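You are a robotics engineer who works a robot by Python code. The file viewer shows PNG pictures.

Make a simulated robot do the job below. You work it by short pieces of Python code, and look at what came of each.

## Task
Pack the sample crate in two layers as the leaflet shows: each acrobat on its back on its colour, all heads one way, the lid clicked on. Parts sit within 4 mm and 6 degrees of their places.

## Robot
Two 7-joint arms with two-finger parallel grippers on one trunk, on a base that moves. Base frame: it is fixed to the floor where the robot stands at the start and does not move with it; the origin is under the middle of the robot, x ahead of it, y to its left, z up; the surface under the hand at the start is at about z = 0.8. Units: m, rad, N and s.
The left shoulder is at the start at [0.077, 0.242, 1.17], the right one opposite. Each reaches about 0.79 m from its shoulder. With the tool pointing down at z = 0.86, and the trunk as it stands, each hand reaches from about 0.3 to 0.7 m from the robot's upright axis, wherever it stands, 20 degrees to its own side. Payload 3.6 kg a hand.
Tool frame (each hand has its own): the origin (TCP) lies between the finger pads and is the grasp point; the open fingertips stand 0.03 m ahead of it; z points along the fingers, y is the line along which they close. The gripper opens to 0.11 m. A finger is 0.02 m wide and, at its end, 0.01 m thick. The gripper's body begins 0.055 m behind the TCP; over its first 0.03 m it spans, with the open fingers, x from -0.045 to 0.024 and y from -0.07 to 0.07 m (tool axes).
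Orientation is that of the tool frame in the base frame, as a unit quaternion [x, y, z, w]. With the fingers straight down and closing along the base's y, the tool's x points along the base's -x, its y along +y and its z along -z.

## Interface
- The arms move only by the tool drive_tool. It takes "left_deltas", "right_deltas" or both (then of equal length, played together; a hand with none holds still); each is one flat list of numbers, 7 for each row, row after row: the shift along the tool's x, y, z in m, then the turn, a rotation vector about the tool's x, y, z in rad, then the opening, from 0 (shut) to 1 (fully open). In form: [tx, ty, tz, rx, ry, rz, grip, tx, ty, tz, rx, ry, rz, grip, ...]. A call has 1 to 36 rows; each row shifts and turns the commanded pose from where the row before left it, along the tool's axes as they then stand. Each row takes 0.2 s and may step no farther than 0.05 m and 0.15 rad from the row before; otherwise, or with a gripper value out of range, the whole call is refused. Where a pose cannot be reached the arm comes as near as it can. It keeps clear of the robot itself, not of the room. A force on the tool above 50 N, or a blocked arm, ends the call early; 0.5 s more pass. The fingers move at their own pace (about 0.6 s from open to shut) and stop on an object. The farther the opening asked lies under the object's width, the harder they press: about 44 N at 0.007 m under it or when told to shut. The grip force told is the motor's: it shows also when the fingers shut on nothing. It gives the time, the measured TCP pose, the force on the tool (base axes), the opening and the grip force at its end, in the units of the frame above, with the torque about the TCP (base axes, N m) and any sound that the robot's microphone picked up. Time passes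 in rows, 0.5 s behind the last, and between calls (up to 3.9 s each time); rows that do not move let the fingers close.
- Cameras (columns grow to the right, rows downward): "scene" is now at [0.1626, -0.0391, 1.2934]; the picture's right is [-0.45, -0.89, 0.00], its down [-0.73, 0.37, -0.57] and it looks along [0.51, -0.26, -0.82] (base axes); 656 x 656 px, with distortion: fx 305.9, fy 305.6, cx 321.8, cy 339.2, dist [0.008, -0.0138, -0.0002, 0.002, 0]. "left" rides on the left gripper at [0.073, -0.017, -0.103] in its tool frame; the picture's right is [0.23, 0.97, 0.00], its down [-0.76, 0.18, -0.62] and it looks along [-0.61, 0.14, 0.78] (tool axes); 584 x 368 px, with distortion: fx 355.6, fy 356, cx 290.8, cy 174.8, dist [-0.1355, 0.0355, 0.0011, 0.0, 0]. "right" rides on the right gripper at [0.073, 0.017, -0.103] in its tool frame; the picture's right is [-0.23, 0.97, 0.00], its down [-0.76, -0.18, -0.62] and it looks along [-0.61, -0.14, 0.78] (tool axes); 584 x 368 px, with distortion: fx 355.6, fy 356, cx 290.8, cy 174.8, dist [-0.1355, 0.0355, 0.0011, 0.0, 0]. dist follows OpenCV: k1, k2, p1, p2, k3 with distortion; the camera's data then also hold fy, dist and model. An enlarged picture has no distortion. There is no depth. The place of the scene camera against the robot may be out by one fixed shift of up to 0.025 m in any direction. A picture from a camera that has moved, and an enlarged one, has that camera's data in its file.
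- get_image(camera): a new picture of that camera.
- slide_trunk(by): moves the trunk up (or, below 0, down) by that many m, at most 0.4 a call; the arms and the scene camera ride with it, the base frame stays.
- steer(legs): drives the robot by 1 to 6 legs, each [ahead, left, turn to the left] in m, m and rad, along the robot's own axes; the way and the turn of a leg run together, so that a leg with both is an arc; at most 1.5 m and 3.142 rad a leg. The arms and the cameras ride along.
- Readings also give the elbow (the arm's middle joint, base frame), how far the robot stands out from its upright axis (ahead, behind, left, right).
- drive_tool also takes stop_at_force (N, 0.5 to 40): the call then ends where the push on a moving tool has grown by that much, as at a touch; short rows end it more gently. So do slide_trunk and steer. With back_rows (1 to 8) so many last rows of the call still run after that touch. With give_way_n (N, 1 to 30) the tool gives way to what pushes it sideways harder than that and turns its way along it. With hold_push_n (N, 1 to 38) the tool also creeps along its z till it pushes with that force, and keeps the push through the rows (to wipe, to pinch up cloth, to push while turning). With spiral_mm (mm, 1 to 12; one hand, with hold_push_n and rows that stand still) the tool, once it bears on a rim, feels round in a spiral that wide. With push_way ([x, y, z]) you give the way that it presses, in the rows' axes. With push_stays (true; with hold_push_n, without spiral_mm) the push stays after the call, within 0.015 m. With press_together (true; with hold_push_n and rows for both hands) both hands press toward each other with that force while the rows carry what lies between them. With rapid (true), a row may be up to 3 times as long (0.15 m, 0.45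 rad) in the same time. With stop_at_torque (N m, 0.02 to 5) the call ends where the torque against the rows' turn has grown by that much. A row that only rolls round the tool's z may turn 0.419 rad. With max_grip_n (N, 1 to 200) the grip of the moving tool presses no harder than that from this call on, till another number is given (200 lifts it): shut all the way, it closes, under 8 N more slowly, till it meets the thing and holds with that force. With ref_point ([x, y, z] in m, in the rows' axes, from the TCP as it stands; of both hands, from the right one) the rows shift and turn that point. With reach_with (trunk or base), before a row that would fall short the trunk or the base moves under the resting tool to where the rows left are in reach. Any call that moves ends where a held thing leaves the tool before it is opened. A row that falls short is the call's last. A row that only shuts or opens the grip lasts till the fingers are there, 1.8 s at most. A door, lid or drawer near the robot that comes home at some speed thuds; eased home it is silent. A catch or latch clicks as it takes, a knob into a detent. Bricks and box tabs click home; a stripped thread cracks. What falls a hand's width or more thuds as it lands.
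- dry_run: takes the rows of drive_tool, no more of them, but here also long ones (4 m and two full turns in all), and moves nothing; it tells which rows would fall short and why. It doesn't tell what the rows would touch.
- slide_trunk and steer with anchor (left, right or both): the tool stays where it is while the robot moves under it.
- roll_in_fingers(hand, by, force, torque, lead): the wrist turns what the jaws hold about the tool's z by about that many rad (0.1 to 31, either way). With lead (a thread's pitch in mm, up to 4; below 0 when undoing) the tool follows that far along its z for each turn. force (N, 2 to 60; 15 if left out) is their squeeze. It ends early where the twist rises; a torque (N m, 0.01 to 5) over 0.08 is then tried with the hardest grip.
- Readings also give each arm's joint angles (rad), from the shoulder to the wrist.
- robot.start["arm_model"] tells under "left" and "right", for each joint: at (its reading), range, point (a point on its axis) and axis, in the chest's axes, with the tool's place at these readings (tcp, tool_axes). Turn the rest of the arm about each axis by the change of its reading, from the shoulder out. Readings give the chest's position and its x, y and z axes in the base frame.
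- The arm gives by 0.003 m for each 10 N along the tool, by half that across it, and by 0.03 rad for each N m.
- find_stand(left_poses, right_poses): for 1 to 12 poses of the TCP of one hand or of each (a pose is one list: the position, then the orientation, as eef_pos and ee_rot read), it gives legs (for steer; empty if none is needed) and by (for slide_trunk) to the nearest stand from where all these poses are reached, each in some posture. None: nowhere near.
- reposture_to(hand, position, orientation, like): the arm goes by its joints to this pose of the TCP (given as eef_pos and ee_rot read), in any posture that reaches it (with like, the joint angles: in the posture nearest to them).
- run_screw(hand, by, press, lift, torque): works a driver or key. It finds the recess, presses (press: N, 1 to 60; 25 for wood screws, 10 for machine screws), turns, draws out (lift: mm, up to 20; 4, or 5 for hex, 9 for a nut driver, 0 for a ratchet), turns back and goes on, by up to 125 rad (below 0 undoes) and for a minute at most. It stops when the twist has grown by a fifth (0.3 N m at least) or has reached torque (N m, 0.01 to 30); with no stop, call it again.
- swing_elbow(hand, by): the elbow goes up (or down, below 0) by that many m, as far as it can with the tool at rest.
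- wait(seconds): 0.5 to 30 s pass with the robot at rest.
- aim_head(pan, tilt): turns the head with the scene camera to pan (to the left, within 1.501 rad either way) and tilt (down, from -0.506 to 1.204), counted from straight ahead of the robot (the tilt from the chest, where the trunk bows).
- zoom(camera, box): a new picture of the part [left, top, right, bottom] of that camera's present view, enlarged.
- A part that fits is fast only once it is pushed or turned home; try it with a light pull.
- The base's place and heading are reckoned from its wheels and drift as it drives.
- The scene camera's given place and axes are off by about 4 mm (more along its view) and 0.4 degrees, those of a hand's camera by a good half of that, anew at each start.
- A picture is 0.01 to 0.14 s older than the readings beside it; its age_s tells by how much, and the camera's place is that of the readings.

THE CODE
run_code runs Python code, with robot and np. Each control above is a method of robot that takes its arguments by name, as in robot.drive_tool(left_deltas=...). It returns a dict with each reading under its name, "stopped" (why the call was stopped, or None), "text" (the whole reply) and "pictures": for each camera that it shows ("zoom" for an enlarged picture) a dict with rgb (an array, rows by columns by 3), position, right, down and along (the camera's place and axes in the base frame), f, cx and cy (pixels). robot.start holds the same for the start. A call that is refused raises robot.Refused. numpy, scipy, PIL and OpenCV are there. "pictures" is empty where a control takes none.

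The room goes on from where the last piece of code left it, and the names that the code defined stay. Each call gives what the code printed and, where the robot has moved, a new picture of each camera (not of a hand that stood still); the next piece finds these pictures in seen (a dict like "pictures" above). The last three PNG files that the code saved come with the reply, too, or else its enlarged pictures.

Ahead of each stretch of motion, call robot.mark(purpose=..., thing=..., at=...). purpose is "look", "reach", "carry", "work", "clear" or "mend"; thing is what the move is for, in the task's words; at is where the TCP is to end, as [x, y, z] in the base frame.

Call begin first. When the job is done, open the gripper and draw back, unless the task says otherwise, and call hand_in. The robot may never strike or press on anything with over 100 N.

Request:
begin()

```text
The code runs in /workdir/runs/start0.
time_s: 0.0
left_eef_pos: [0.3471, -0.0218, 1.1654]
left_ee_rot: [0.0, 1.0, -0.001, 0.0]
left_wrist_force: [0.8, 0.5, 0.5]
left_wrist_torque: [-0.01, 0.01, 0.0]
left_grip_width: 0.1101
left_grasp_force: 0.0
left_joint angles: [2.428, 0.169, -1.667, 1.792, 2.794, -1.765, 2.098]
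left_elbow: [0.3207, 0.2666, 1.3641]
right_eef_pos: [0.3162, -0.4799, 1.1754]
right_ee_rot: [0.001, 1.0, 0.001, 0.0]
right_wrist_force: [0.2, -0.9, 0.1]
right_wrist_torque: [-0.02, -0.04, -0.03]
right_grip_width: 0.1102
right_grasp_force: 0.0
right_joint angles: [0.497, 2.419, -0.36, 1.934, 2.861, -1.681, 0.499]
right_elbow: [0.03, -0.4559, 1.3954]
trunk travel left (down, up): [-0.286, 0.477]
robot x, y, heading: [-0.0019, -0.0005, 0.002]
stands out: [0.407, 0.27, 0.318, 0.55]
chest position: [0.058, -0.0015, 1.1724]
chest axes: [[0.987, 0.0, -0.1608], [0.0, 1.0, 0.0002], [0.1608, -0.0002, 0.987]]
head pan, tilt: [-0.464, 0.963]
at 0 s; pictures: scene, right, left
```

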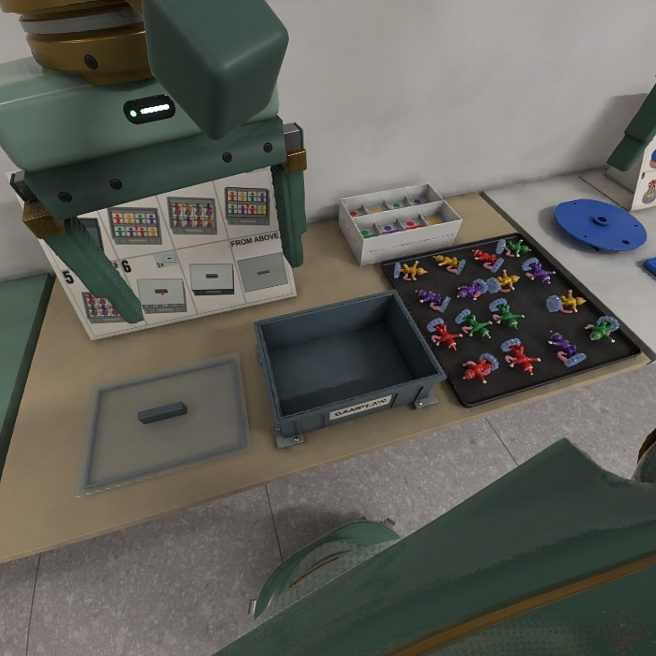

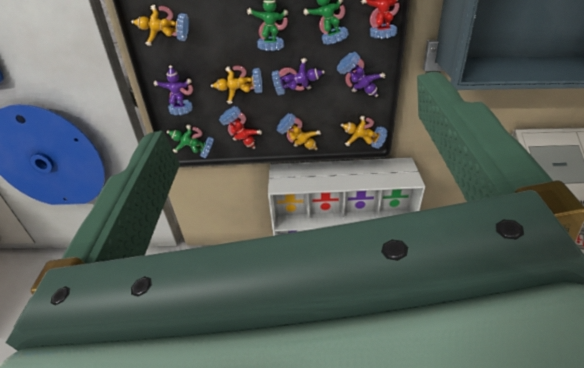

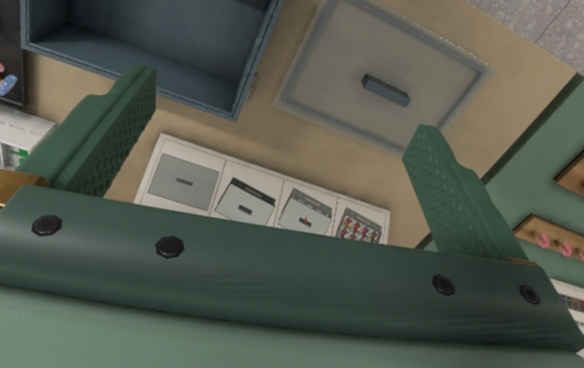

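```python
print(robot.start.keys())
print(robot.start['arm_model'])
from PIL import Image
def save(p,name):
    Image.fromarray(p['rgb']).save(name)
z=robot.zoom(camera='scene',box=[20,140,320,360]); save(z['pictures']['zoom'],'z1.png')
print({k:v for k,v in z['pictures']['zoom'].items() if k!='rgb'}, z['pictures']['zoom']['rgb'].shape)
print(z['text'])
z=robot.zoom(camera='scene',box=[325,160,475,290]); save(z['pictures']['zoom'],'z2.png')
z=robot.zoom(camera='scene',box=[380,200,650,420]); save(z['pictures']['zoom'],'z3.png')
```

```text
dict_keys(['stopped', 'text', 'time_s', 'left_eef_pos', 'left_ee_rot', 'left_wrist_force', 'left_wrist_torque', 'left_grip_width', 'left_grasp_force', 'left_joint angles', 'left_elbow', 'right_eef_pos', 'right_ee_rot', 'right_wrist_force', 'right_wrist_torque', 'right_grip_width', 'right_grasp_force', 'right_joint angles', 'right_elbow', 'trunk travel left (down, up)', 'robot x, y, heading', 'stands out', 'chest position', 'chest axes', 'head pan, tilt', 'pictures', 'arm_model'])
{'left': {'at': [2.42758, 0.16947, -1.66749, 1.79245, 2.79427, -1.764, 2.09771], 'range': [[-1.15192, 2.96706], [-0.40143, 2.56563], [-2.56563, 2.56563], [0.03491, 2.51327], [-2.86234, 2.86234], [-2.86234, 2.86234], [-3.00197, 3.00197]], 'point': [[0.0195, 0.1739, 0.0002], [0.0195, 0.2419, 0.0002], [0.0799, 0.2577, 0.0699], [0.2261, 0.266, 0.2345], [0.249, 0.1729, 0.2468], [0.2562, -0.0218, 0.2269], [0.265, -0.0218, 0.1726]], 'axis': [[0.0, -1.0, 0.0002], [-0.756, 0.0002, 0.6546], [-0.6452, -0.1687, -0.7452], [0.7418, 0.095, -0.6638], [-0.0365, 0.9942, 0.1015], [-0.8196, 0.4349, 0.3729], [-0.1612, 0.0001, 0.9869]], 'slides': [False, False, False, False, False, False, False], 'tcp': [0.2868, -0.0219, 0.0394], 'tool_axes': [[-0.9869, -0.0008, -0.1612], [-0.0007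, 1.0, -0.0003], [0.1612, -0.0001, -0.9869]]}, 'right': {'at': [0.49724, 2.41885, -0.35936, 1.93348, 2.8599, -1.68058, 0.49847], 'range': [[-1.15192, 2.96706], [-0.40143, 2.56563], [-2.56563, 2.56563], [0.03491, 2.51327], [-2.86234, 2.86234], [-2.86234, 2.86234], [-3.00197, 3.00197]], 'point': [[0.0195, -0.1734, 0.0002], [0.0195, -0.2415, 0.0002], [-0.014, -0.3034, 0.0619], [-0.065, -0.4555, 0.213], [0.027, -0.4774, 0.2328], [0.2229, -0.4797, 0.2314], [0.2317, -0.4798, 0.1771]], 'axis': [[0.0, -1.0, 0.0002], [-0.8787, -0.0001, -0.4774], [-0.358, -0.6613, 0.6592], [0.0135, 0.7022, 0.7118], [0.9999, -0.012, -0.0071], [0.488, -0.7615, -0.4266], [0.1611, -0.0007, -0.9869]], 'slides': [False, False, False, False, False, False, False], 'tcp': [0.2535, -0.4798, 0.0439], 'tool_axes': [[-0.9869, 0.0014, -0.1611], [0.0015, 1.0, -0.0004], [0.1611, -0.0007, -0.9869]]}}
{'position': array([ 0.1626, -0.0391,  1.2934]), 'right': array([-0.4478, -0.8941,  0.    ]), 'down': array([-0.7347,  0.368 , -0.5699]), 'along': array([ 0.5095, -0.2552, -0.8217]), 'f': 652.2, 'cx': 659.7, 'cy': 522.6, 'age_s': 0.031} (656, 656, 3)
2.13 times; it has an f, cx and cy of its own
at 0 s; pictures: z1.png, z2.png, z3.png
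```

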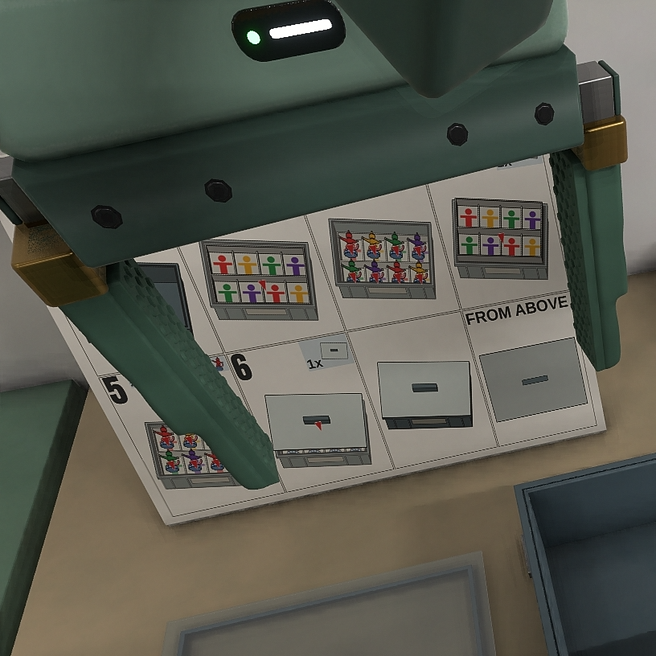

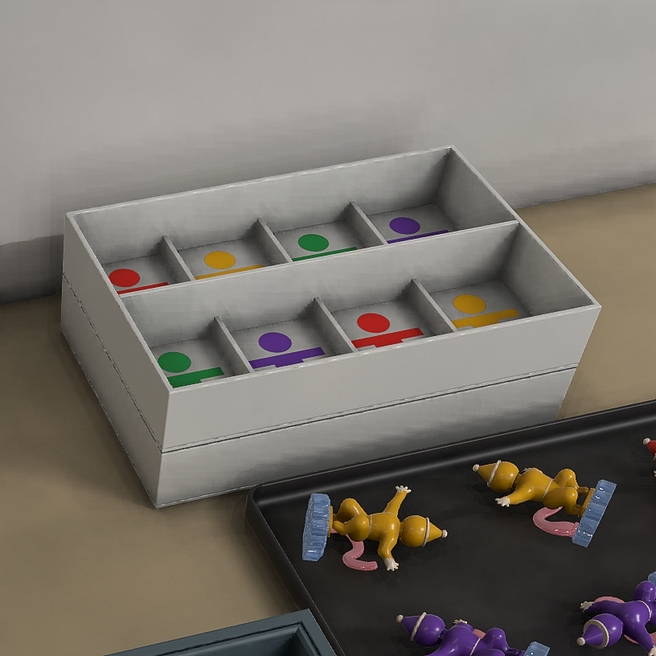

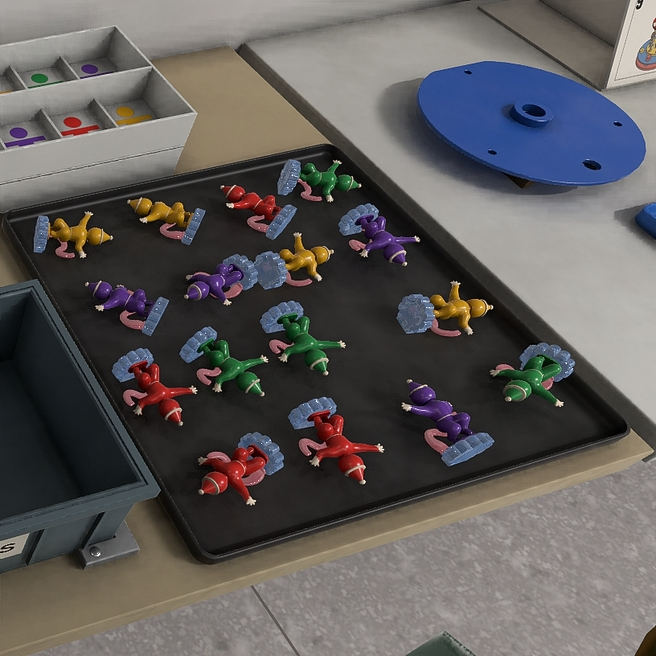

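```python
z=robot.zoom(camera='scene',box=[100,175,225,275]); save(z['pictures']['zoom'],'z1.png')
z=robot.zoom(camera='scene',box=[190,160,300,270]); save(z['pictures']['zoom'],'z2.png')
z=robot.zoom(camera='scene',box=[60,240,200,340]); save(z['pictures']['zoom'],'z3.png')
```

```text
at 0 s; pictures: z1.png, z2.png, z3.png
```

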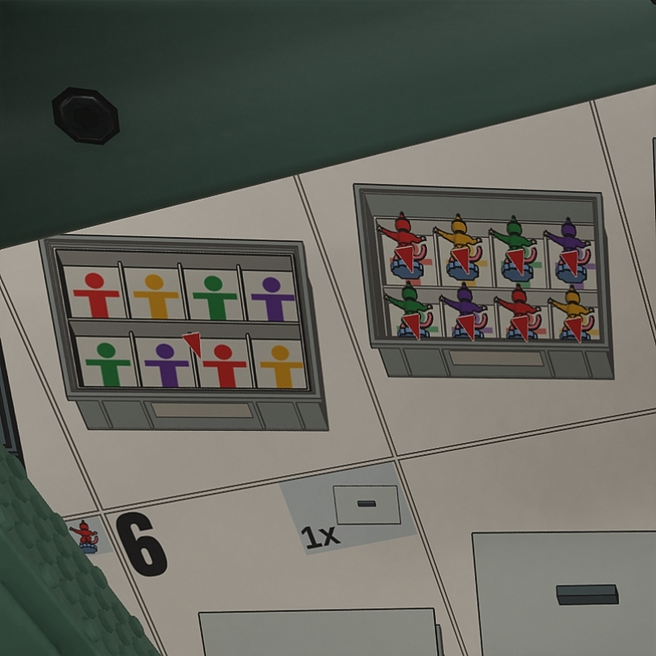

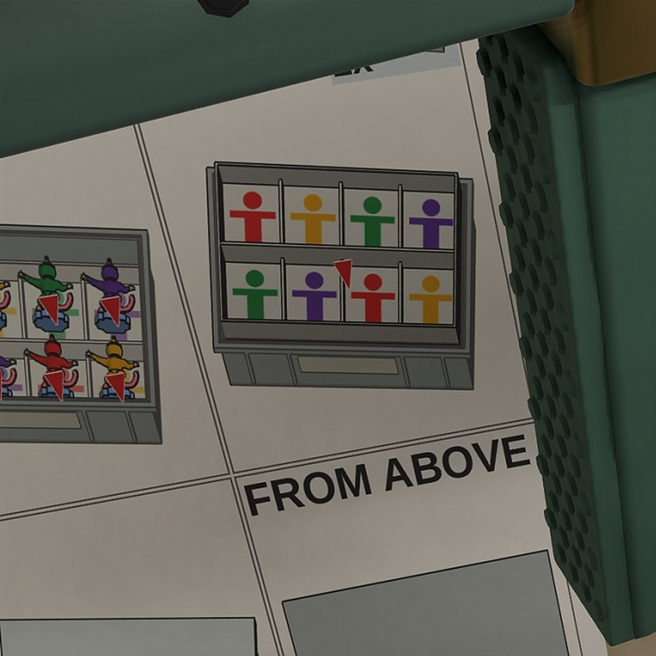

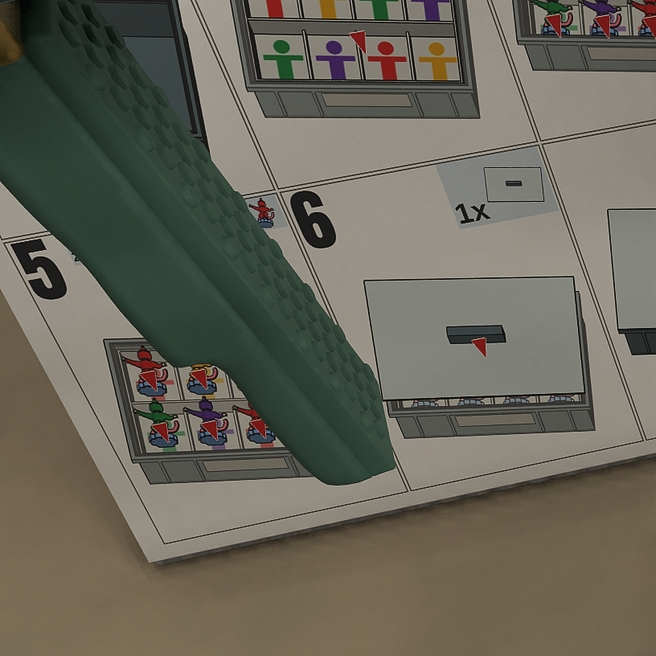

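```python
z=robot.zoom(camera='scene',box=[245,270,455,470]); save(z['pictures']['zoom'],'z1.png')
z=robot.zoom(camera='scene',box=[65,330,265,510]); save(z['pictures']['zoom'],'z2.png')
z=robot.zoom(camera='right',box=[120,0,440,250]); save(z['pictures']['zoom'],'z3.png')
```

```text
at 0 s; pictures: z1.png, z2.png, z3.png
```

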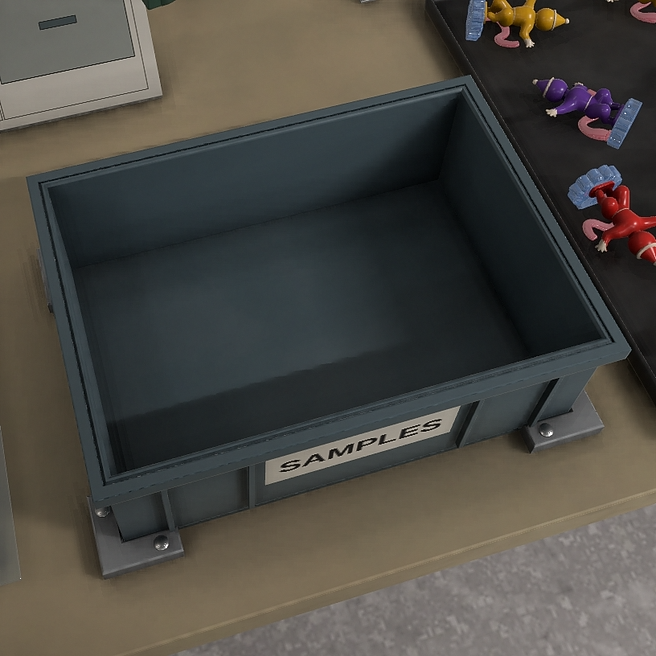

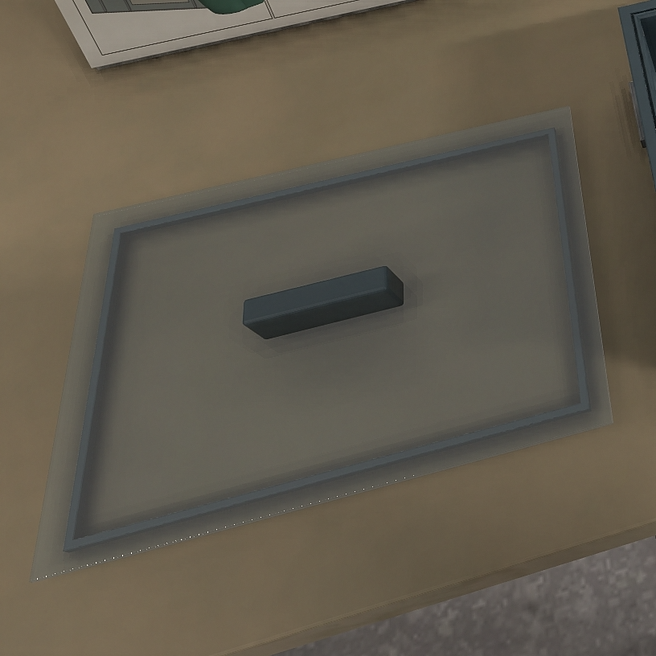

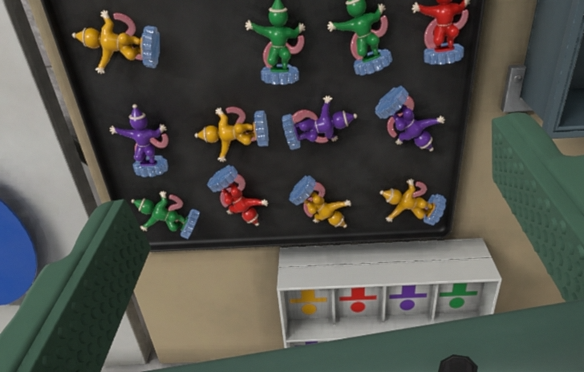

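```python
import cv2, pickle
from scipy.spatial.transform import Rotation as R
np.set_printoptions(precision=4,suppress=True,linewidth=160)
for k,p in robot.start['pictures'].items():
    print(k,{a:b for a,b in p.items() if a!='rgb'})
def ray(p,u,v):
    if p.get('dist') is not None:
        K=np.array([[p['f'],0,p['cx']],[0,p.get('fy',p['f']),p['cy']],[0,0,1.]])
        x,y=cv2.undistortPointsIter(np.array([[[u,v]]],float),K,np.array(p['dist'],float),None,None,(cv2.TERM_CRITERIA_COUNT|cv2.TERM_CRITERIA_EPS,50,1e-9))[0,0]
    else:
        x=(u-p['cx'])/p['f']; y=(v-p['cy'])/p['f']
    d=x*np.array(p['right'])+y*np.array(p['down'])+np.array(p['along'])
    return np.array(p['position'],float), d/np.linalg.norm(d)
def onz(p,u,v,z):
    o,d=ray(p,u,v); return o+d*(z-o[2])/d[2]
def proj(p,P):
    P=np.atleast_2d(np.array(P,float))-np.array(p['position'])
    M=np.linalg.inv(np.array([p['right'],p['down'],p['along']]).T)
    c=P@M.T
    x=c[:,0]/c[:,2]; y=c[:,1]/c[:,2]
    if p.get('dist') is not None:
        k1,k2,p1,p2,k3=p['dist']; r2=x*x+y*y; s=1+k1*r2+k2*r2**2+k3*r2**3
        x,y=x*s+2*p1*x*y+p2*(r2+2*x*x), y*s+p1*(r2+2*y*y)+2*p2*x*y
    return np.stack([p['f']*x+p['cx'],p.get('fy',p['f'])*y+p['cy']],1)
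def tri(*obs):
    A=np.zeros((3,3));b=np.zeros(3);rs=[]
    for p,u,v in obs:
        o,d=ray(p,u,v);M=np.eye(3)-np.outer(d,d);A+=M;b+=M@o;rs.append((o,M))
    X=np.linalg.solve(A,b)
    return X,[round(float(np.linalg.norm(M@(X-o))),4) for o,M in rs]
def zoom(cam,box,name=None):
    p=robot.zoom(camera=cam,box=[int(b) for b in box])['pictures']['zoom']
    if name: save(p,name)
    return p
S0=robot.start['pictures']
zl=zoom('left',[0,0,300,190],'z1.png')
zr=zoom('right',[340,0,584,230],'z2.png')
zl2=zoom('left',[250,0,520,170],'z3.png')
for p in (zl,zr,zl2): print(p['rgb'].shape,p['f'],p['cx'],p['cy'])
```

```text
scene {'position': array([ 0.1626, -0.0391,  1.2934]), 'right': array([-0.4478, -0.8941,  0.    ]), 'down': array([-0.7347,  0.368 , -0.5699]), 'along': array([ 0.5095, -0.2552, -0.8217]), 'f': 305.9, 'cx': 321.8, 'cy': 339.2, 'fy': 305.6, 'dist': array([ 0.008 , -0.0138, -0.0002,  0.002 ,  0.    ]), 'model': 'radial', 'age_s': 0.031}
right {'position': array([ 0.2424, -0.4638,  1.2785]), 'right': array([ 0.2295,  0.9733, -0.0005]), 'down': array([ 0.761 , -0.1791,  0.6235]), 'along': array([ 0.6068, -0.1435, -0.7818]), 'f': 355.6, 'cx': 290.8, 'cy': 174.8, 'fy': 356.0, 'dist': array([-0.1355,  0.0355,  0.0011,  0.    ,  0.    ]), 'model': 'radial', 'age_s': 0.046}
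left {'position': array([ 0.2742, -0.0388,  1.2681]), 'right': array([-0.2276,  0.9738, -0.0011]), 'down': array([0.7613, 0.1786, 0.6233]), 'along': array([ 0.6072,  0.141 , -0.7819]), 'f': 355.6, 'cx': 290.8, 'cy': 174.8, 'fy': 356.0, 'dist': array([-0.1355,  0.0355,  0.0011,  0.    ,  0.    ]), 'model': 'radial', 'age_s': 0.051}
(372, 584, 3) 617.6 567.4 342.7
(372, 584, 3) 514.9 87.4 285.0
(372, 584, 3) 708.7 84.2 381.4
at 0 s; pictures: z1.png, z2.png, z3.png
```

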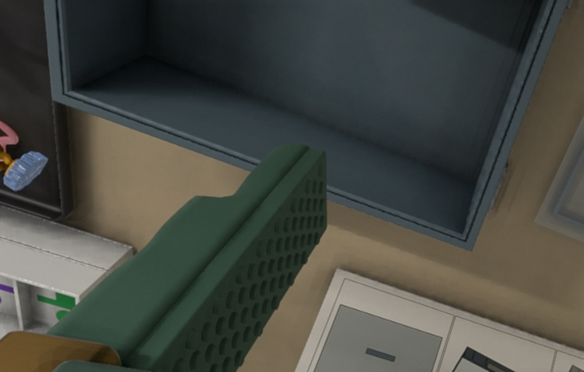

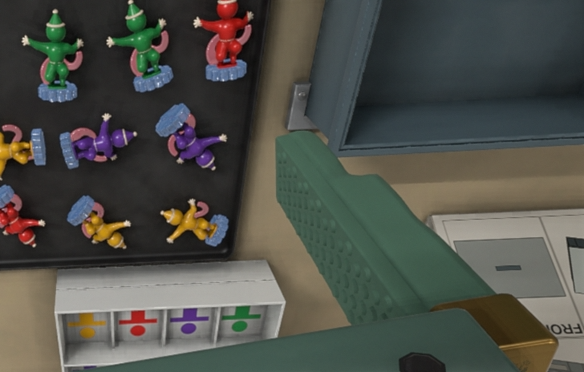

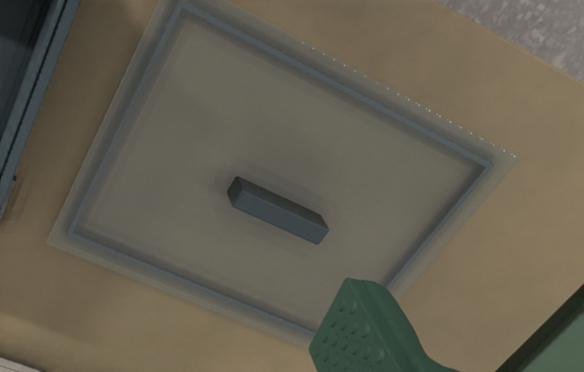

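```python
from PIL import ImageDraw
def grid(p,name=None,step=50,scale=1):
    im=Image.fromarray(p['rgb'])
    if scale!=1: im=im.resize((im.width*scale,im.height*scale),Image.BICUBIC)
    d=ImageDraw.Draw(im)
    for x in range(0,p['rgb'].shape[1],step):
        d.line([(x*scale,0),(x*scale,6)],fill=(255,255,0)); d.text((x*scale+2,6),str(x),fill=(255,255,0))
    for y in range(0,p['rgb'].shape[0],step):
        d.line([(0,y*scale),(6,y*scale)],fill=(255,255,0)); d.text((8,y*scale-5),str(y),fill=(255,255,0))
    if name: im.save(name)
    return im
a1=zoom('left',[0,20,160,170]); grid(a1,'z1.png',scale=2)
a2=zoom('right',[380,30,560,200]); grid(a2,'z2.png',scale=2)
a3=zoom('scene',[270,200,440,340]); grid(a3,'z3.png',scale=2)
```

```text
at 0 s; pictures: z1.png, z2.png, z3.png
```

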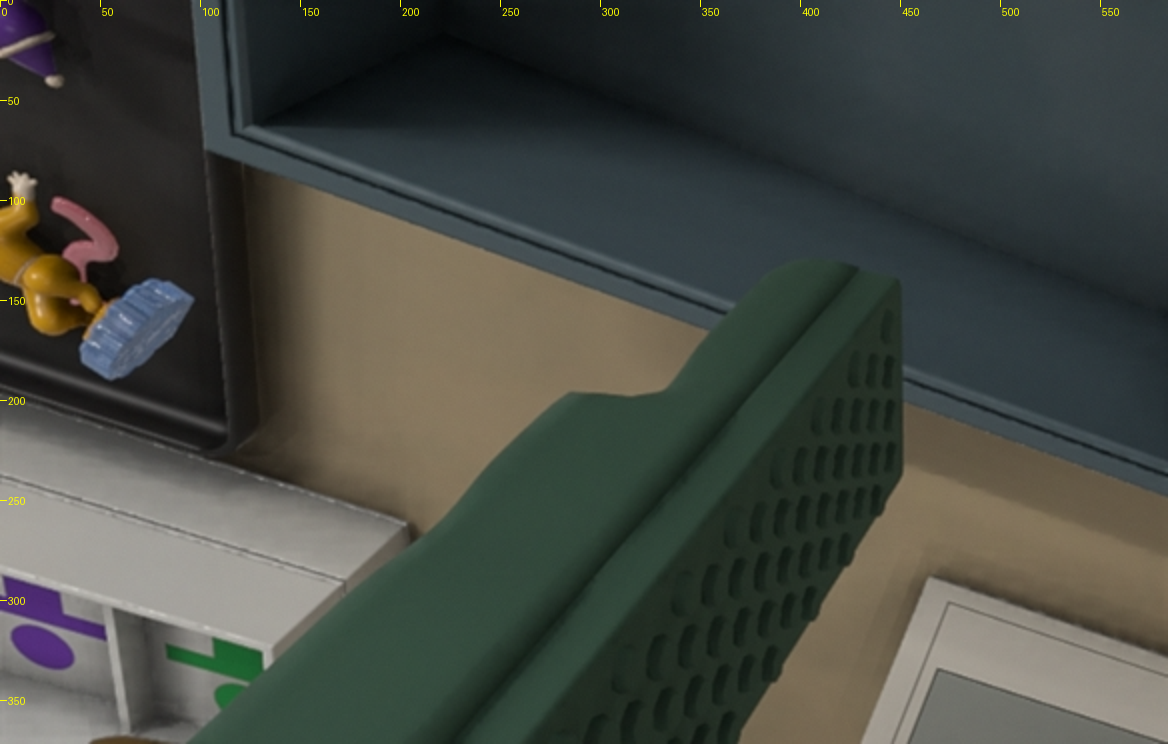

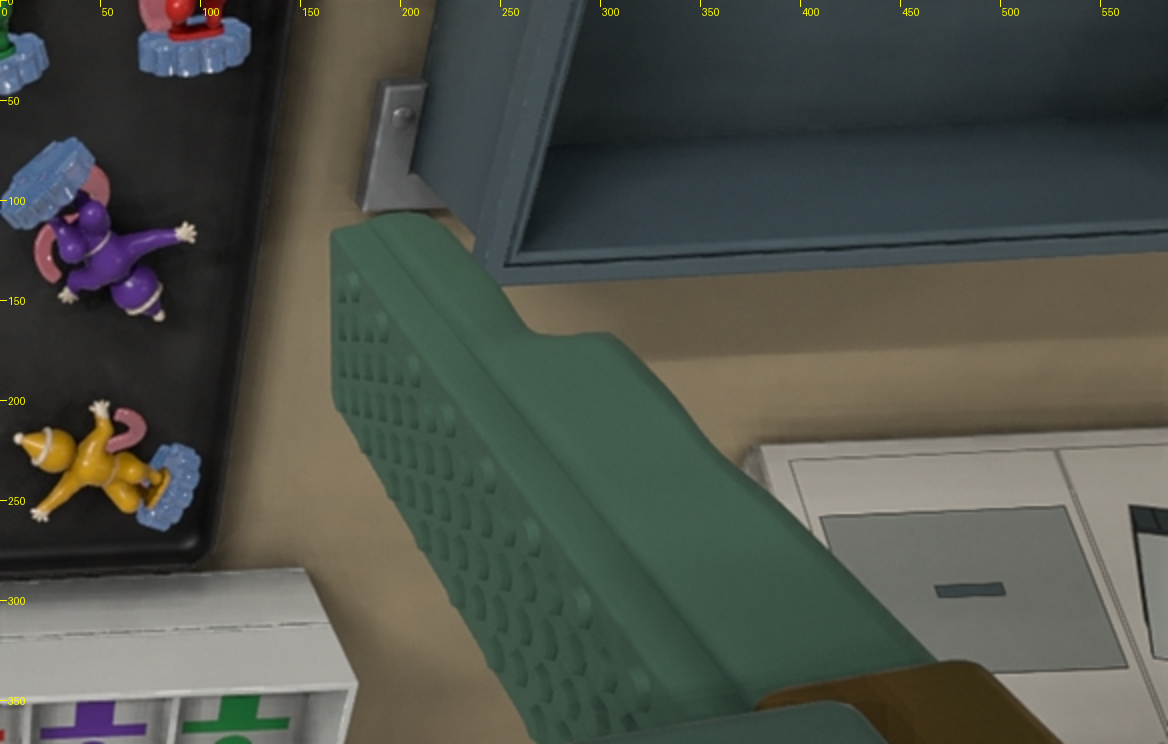

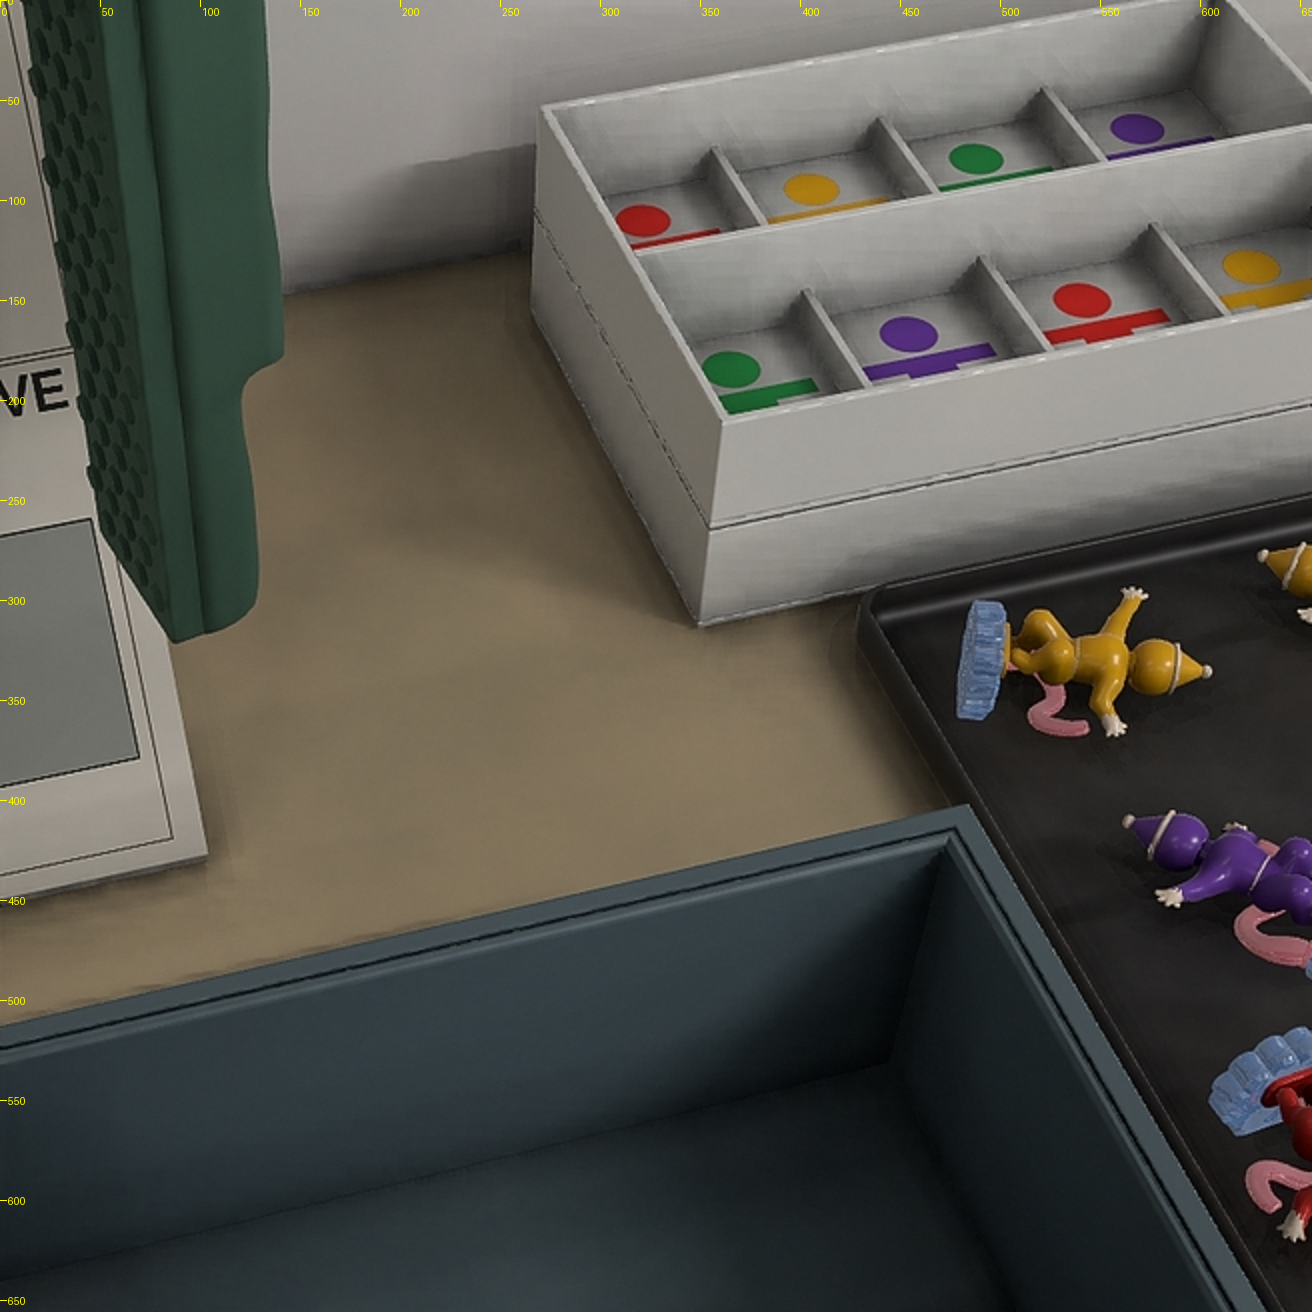

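```python
F={'A':((409,522),(303,568),(699,626)),'B':((271,650),(357,683),(723,420)),'C':((930,577),(762,446),(207,855)),
'D':((232,135),(504,266),(955,827)),'E':((54,81),(158,317),(1128,822)),'F':((22,186),(100,410),(1115,726)),'G':((938,670),(821,517),(139,758))}
h=lambda t:(t[0]/2-0.25,t[1]/2-0.25)
XS={}
for k,(l,r,s) in F.items():
    X,e=tri((a1,*h(l)),(a2,*h(r))); XS[k]=X
    o,d=ray(a3,*h(s)); v=X-o; res=v-d*(v@d)
    X3,e3=tri((a1,*h(l)),(a2,*h(r)),(a3,*h(s)))
    print(k,X,e,'res scene',res,'|',X3,e3)
A=np.zeros((3,3));b=np.zeros(3)
for k,(l,r,s) in F.items():
    o,d=ray(a3,*h(s));M=np.eye(3)-np.outer(d,d);A+=M;b+=M@(XS[k]-o)
print(np.linalg.solve(A,b),np.linalg.eigvalsh(A))
```

```text
A [ 0.6225 -0.345   0.7997] [0.0017, 0.0017] res scene [ 0.0104  0.0199 -0.0037] | [ 0.6113 -0.3491  0.8104] [0.0108, 0.0039, 0.0124]
B [ 0.6225 -0.345   0.875 ] [0.0007, 0.0007] res scene [ 0.0104  0.0186 -0.0032] | [ 0.6119 -0.349   0.8834] [0.0103, 0.0028, 0.0118]
C [ 0.602  -0.1714  0.8025] [0.0013, 0.0013] res scene [ 0.0081  0.0228 -0.    ] | [ 0.591  -0.1796  0.8132] [0.0115, 0.0036, 0.0129]
D [ 0.4556 -0.3075  0.8873] [0.0014, 0.0014] res scene [ 0.0099  0.0167 -0.0049] | [ 0.449  -0.3122  0.8947] [0.0093, 0.0037, 0.011]
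E [ 0.4831 -0.3974  0.8212] [0.002, 0.002] res scene [ 0.0106  0.0158 -0.0056] | [ 0.4757 -0.4002  0.8301] [0.0091, 0.0045, 0.0112]
F [ 0.5191 -0.4205  0.8154] [0.0018, 0.0018] res scene [ 0.011   0.0163 -0.0057] | [ 0.5107 -0.4229  0.8249] [0.0095, 0.0043, 0.0115]
G [ 0.62   -0.1609  0.8298] [0.0011, 0.0011] res scene [0.0082 0.0228 0.0008] | [ 0.6085 -0.1693  0.8397] [0.0116, 0.0035, 0.0129]
[0.0038 0.0241 0.0042] [0.1828 6.839  6.9782]
at 0 s; pictures: none, as the robot has not moved
```

```python
SH=np.array([0.005,0.0225,0.002])
def fixs(p):
    q=dict(p); q['position']=np.array(p['position'])+SH; return q
b1=zoom('scene',[425,300,535,410]); grid(b1,'z1.png',scale=2)
b2=zoom('scene',[390,235,500,345]); grid(b2,'z2.png',scale=2)
b3=zoom('scene',[470,225,580,335]); grid(b3,'z3.png',scale=2)
```

```text
at 0 s; pictures: z1.png, z2.png, z3.png
```

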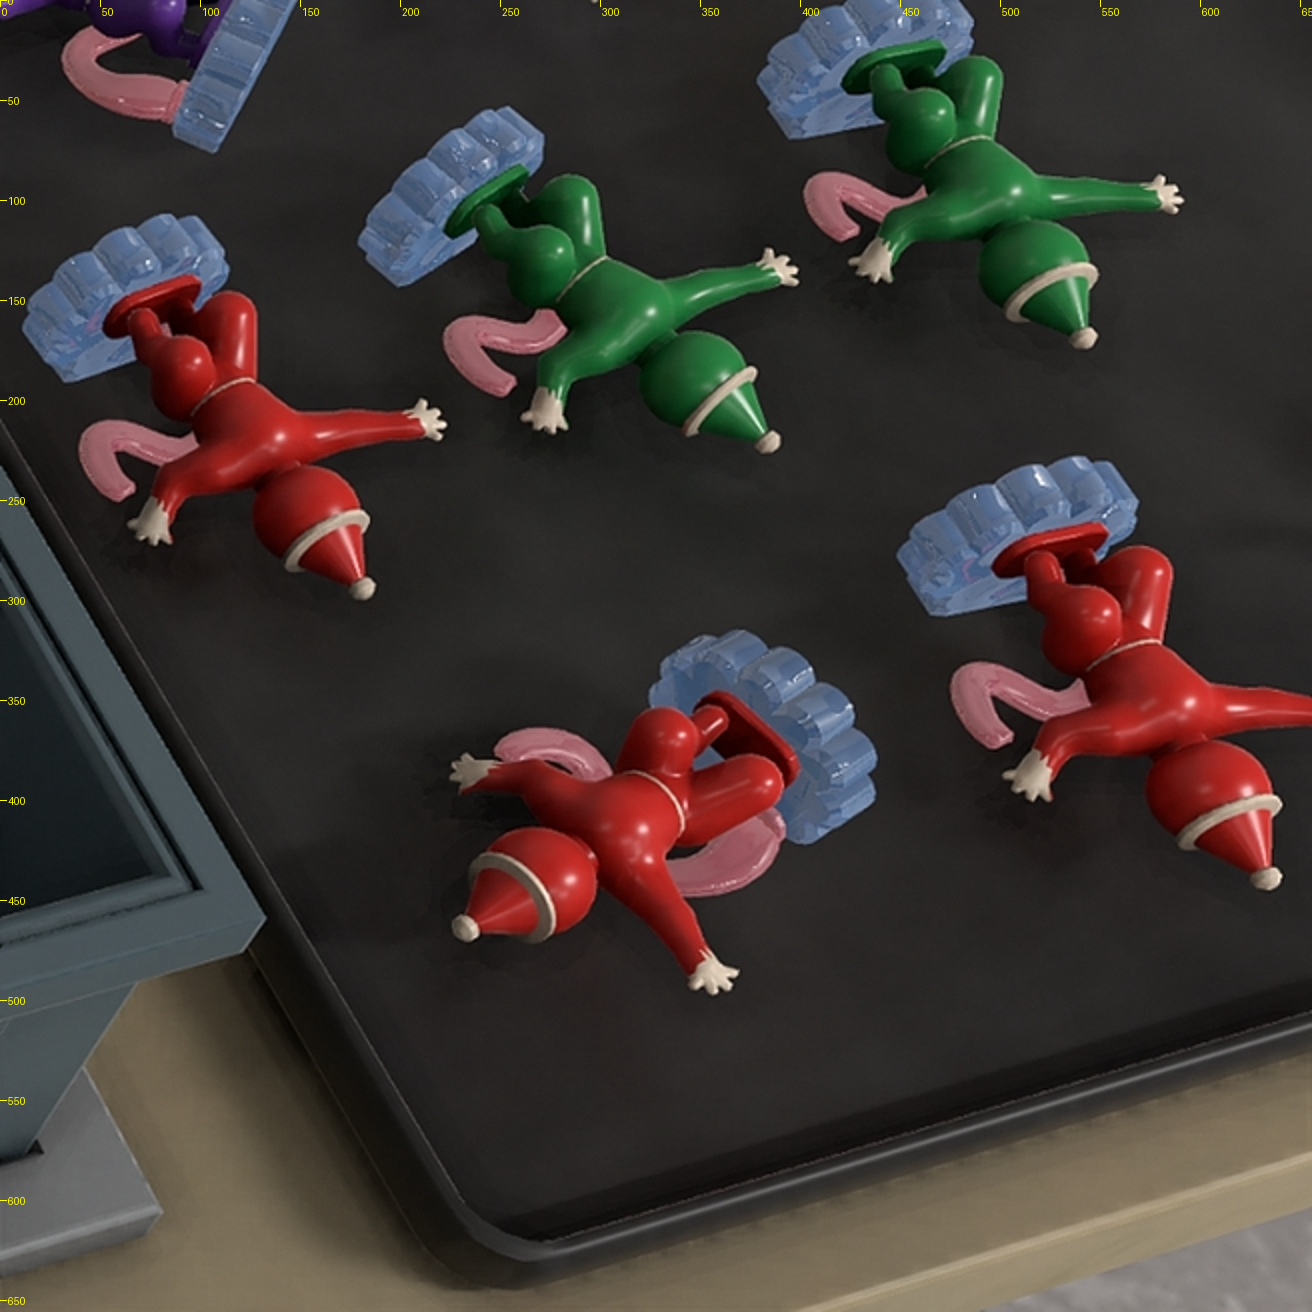

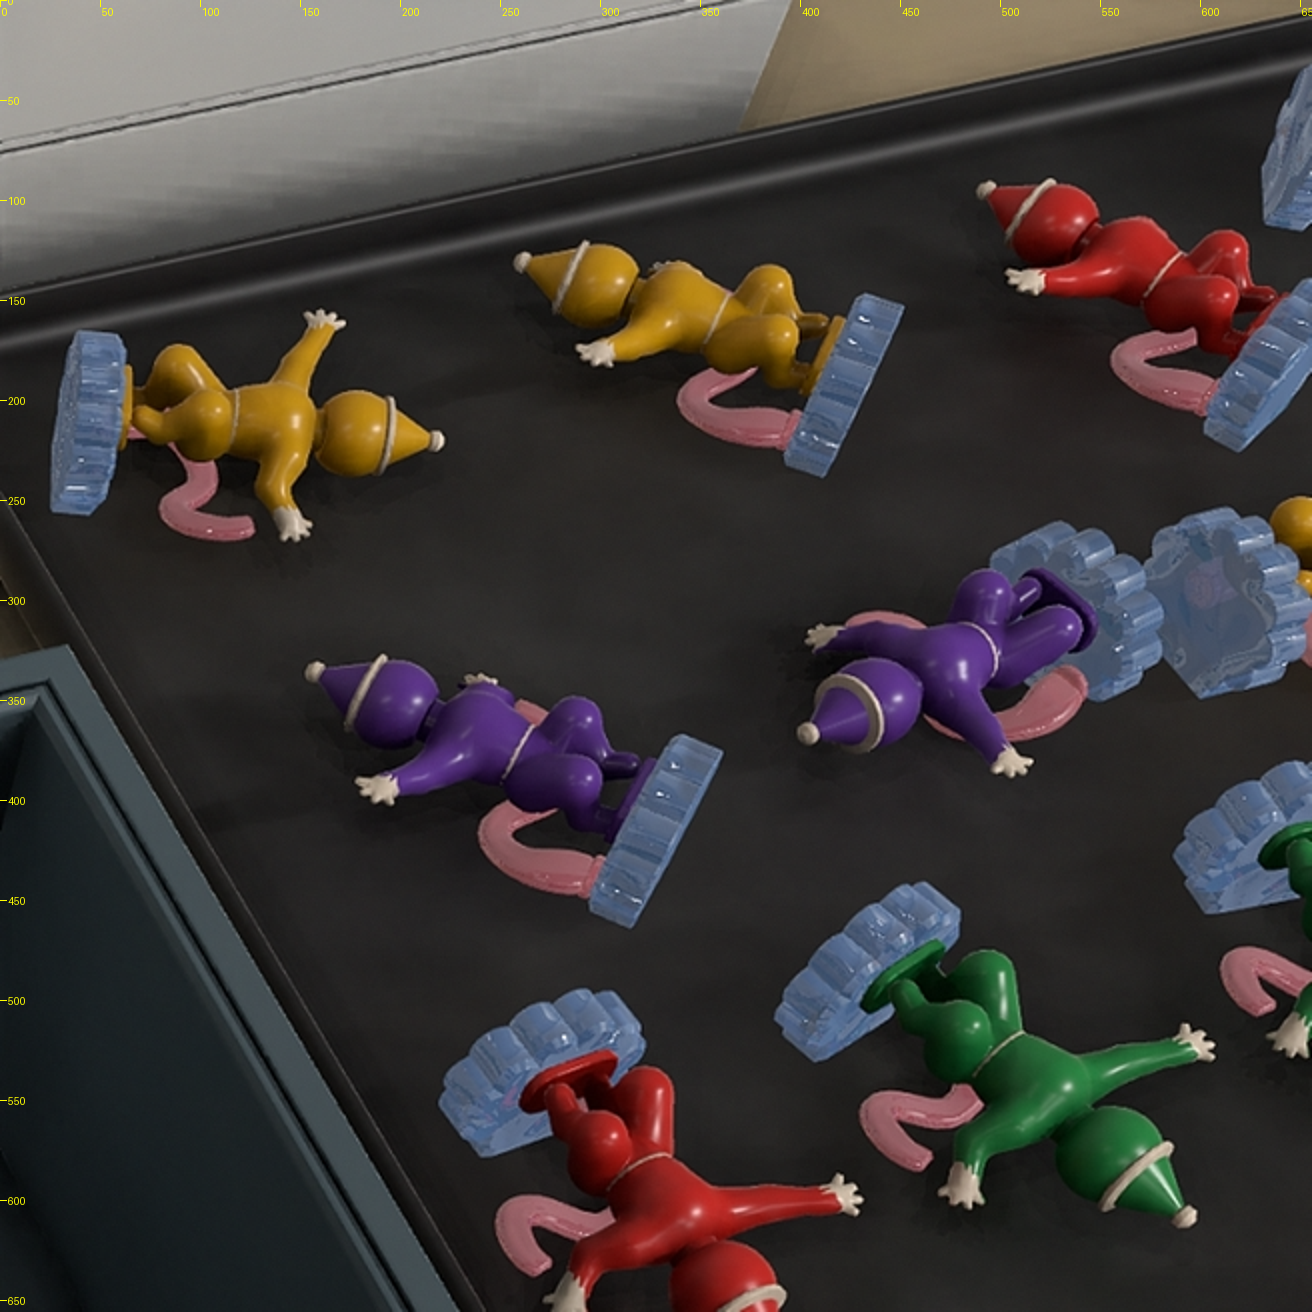

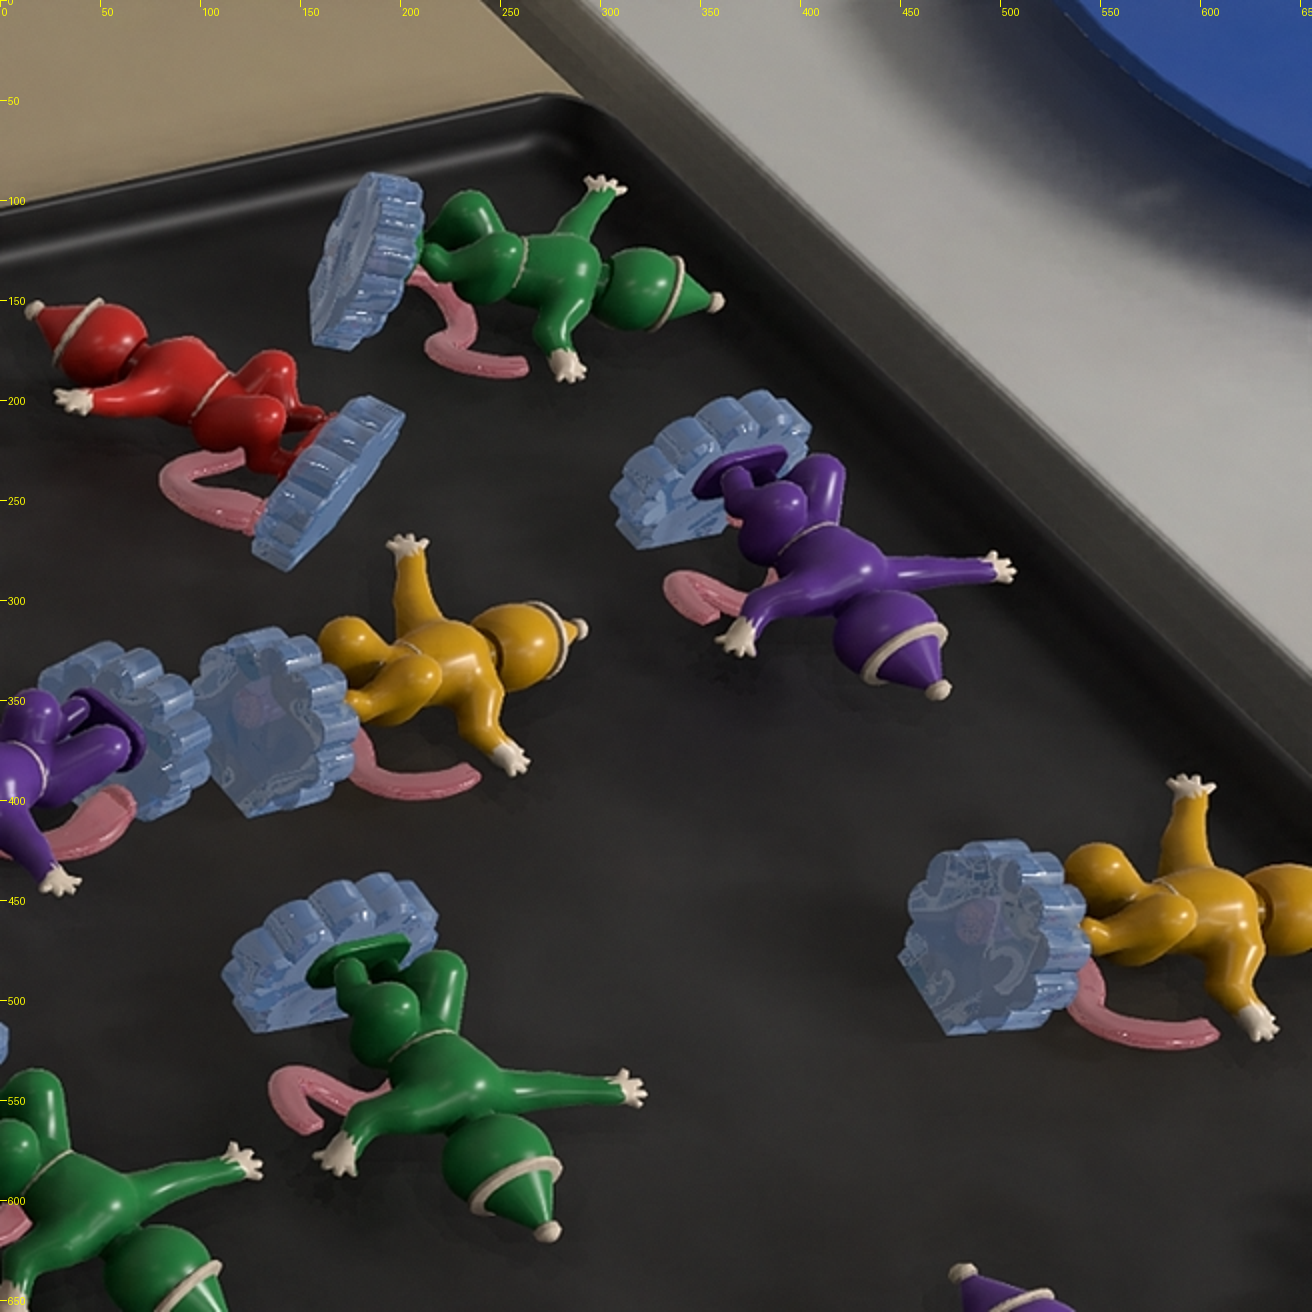

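```python
c1=zoom('scene',[10,185,160,335]); 
c2=zoom('scene',[230,120,385,275]); 
c3=zoom('scene',[560,80,656,190]); 
def tool(st,hand):
    return np.array(st[hand+'_eef_pos']),R.from_quat(st[hand+'_ee_rot'])
def overlay(p,pts,name,scale=2,lines=None,col=(255,0,255),im=None):
    if im is None: im=grid(p,scale=scale)
    d=ImageDraw.Draw(im)
    if pts is not None and len(pts):
        for i,(u,v) in enumerate(proj(p,pts)):
            u=(u+0.5)*scale;v=(v+0.5)*scale
            d.ellipse([u-3,v-3,u+3,v+3],outline=col); d.text((u+4,v+2),str(i),fill=col)
    for L in (lines or []):
        uv=(proj(p,L)+0.5)*scale; d.line([tuple(x) for x in uv],fill=col)
    if name: im.save(name)
    return im
st=robot.start
print(st['left_eef_pos'],st['left_ee_rot'],st['right_eef_pos'],st['right_ee_rot'])
def fingerpts(st,hand):
    P,Rr=tool(st,hand); w=st[hand+'_grip_width']/2
    return np.array([P+Rr.apply([x,s*(w+t),0.03]) for s in (1,-1) for x in (0.01,-0.01) for t in (0,0.01)])
overlay(fixs(c1),fingerpts(st,'left'),'z1.png');overlay(fixs(c2),fingerpts(st,'left'),'z2.png');overlay(fixs(c3),fingerpts(st,'right'),'z3.png')
```

```text
[0.3471, -0.0218, 1.1654] [0.0, 1.0, -0.001, 0.0] [0.3162, -0.4799, 1.1754] [0.001, 1.0, 0.001, 0.0]
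at 0 s; pictures: z1.png, z2.png, z3.png
```

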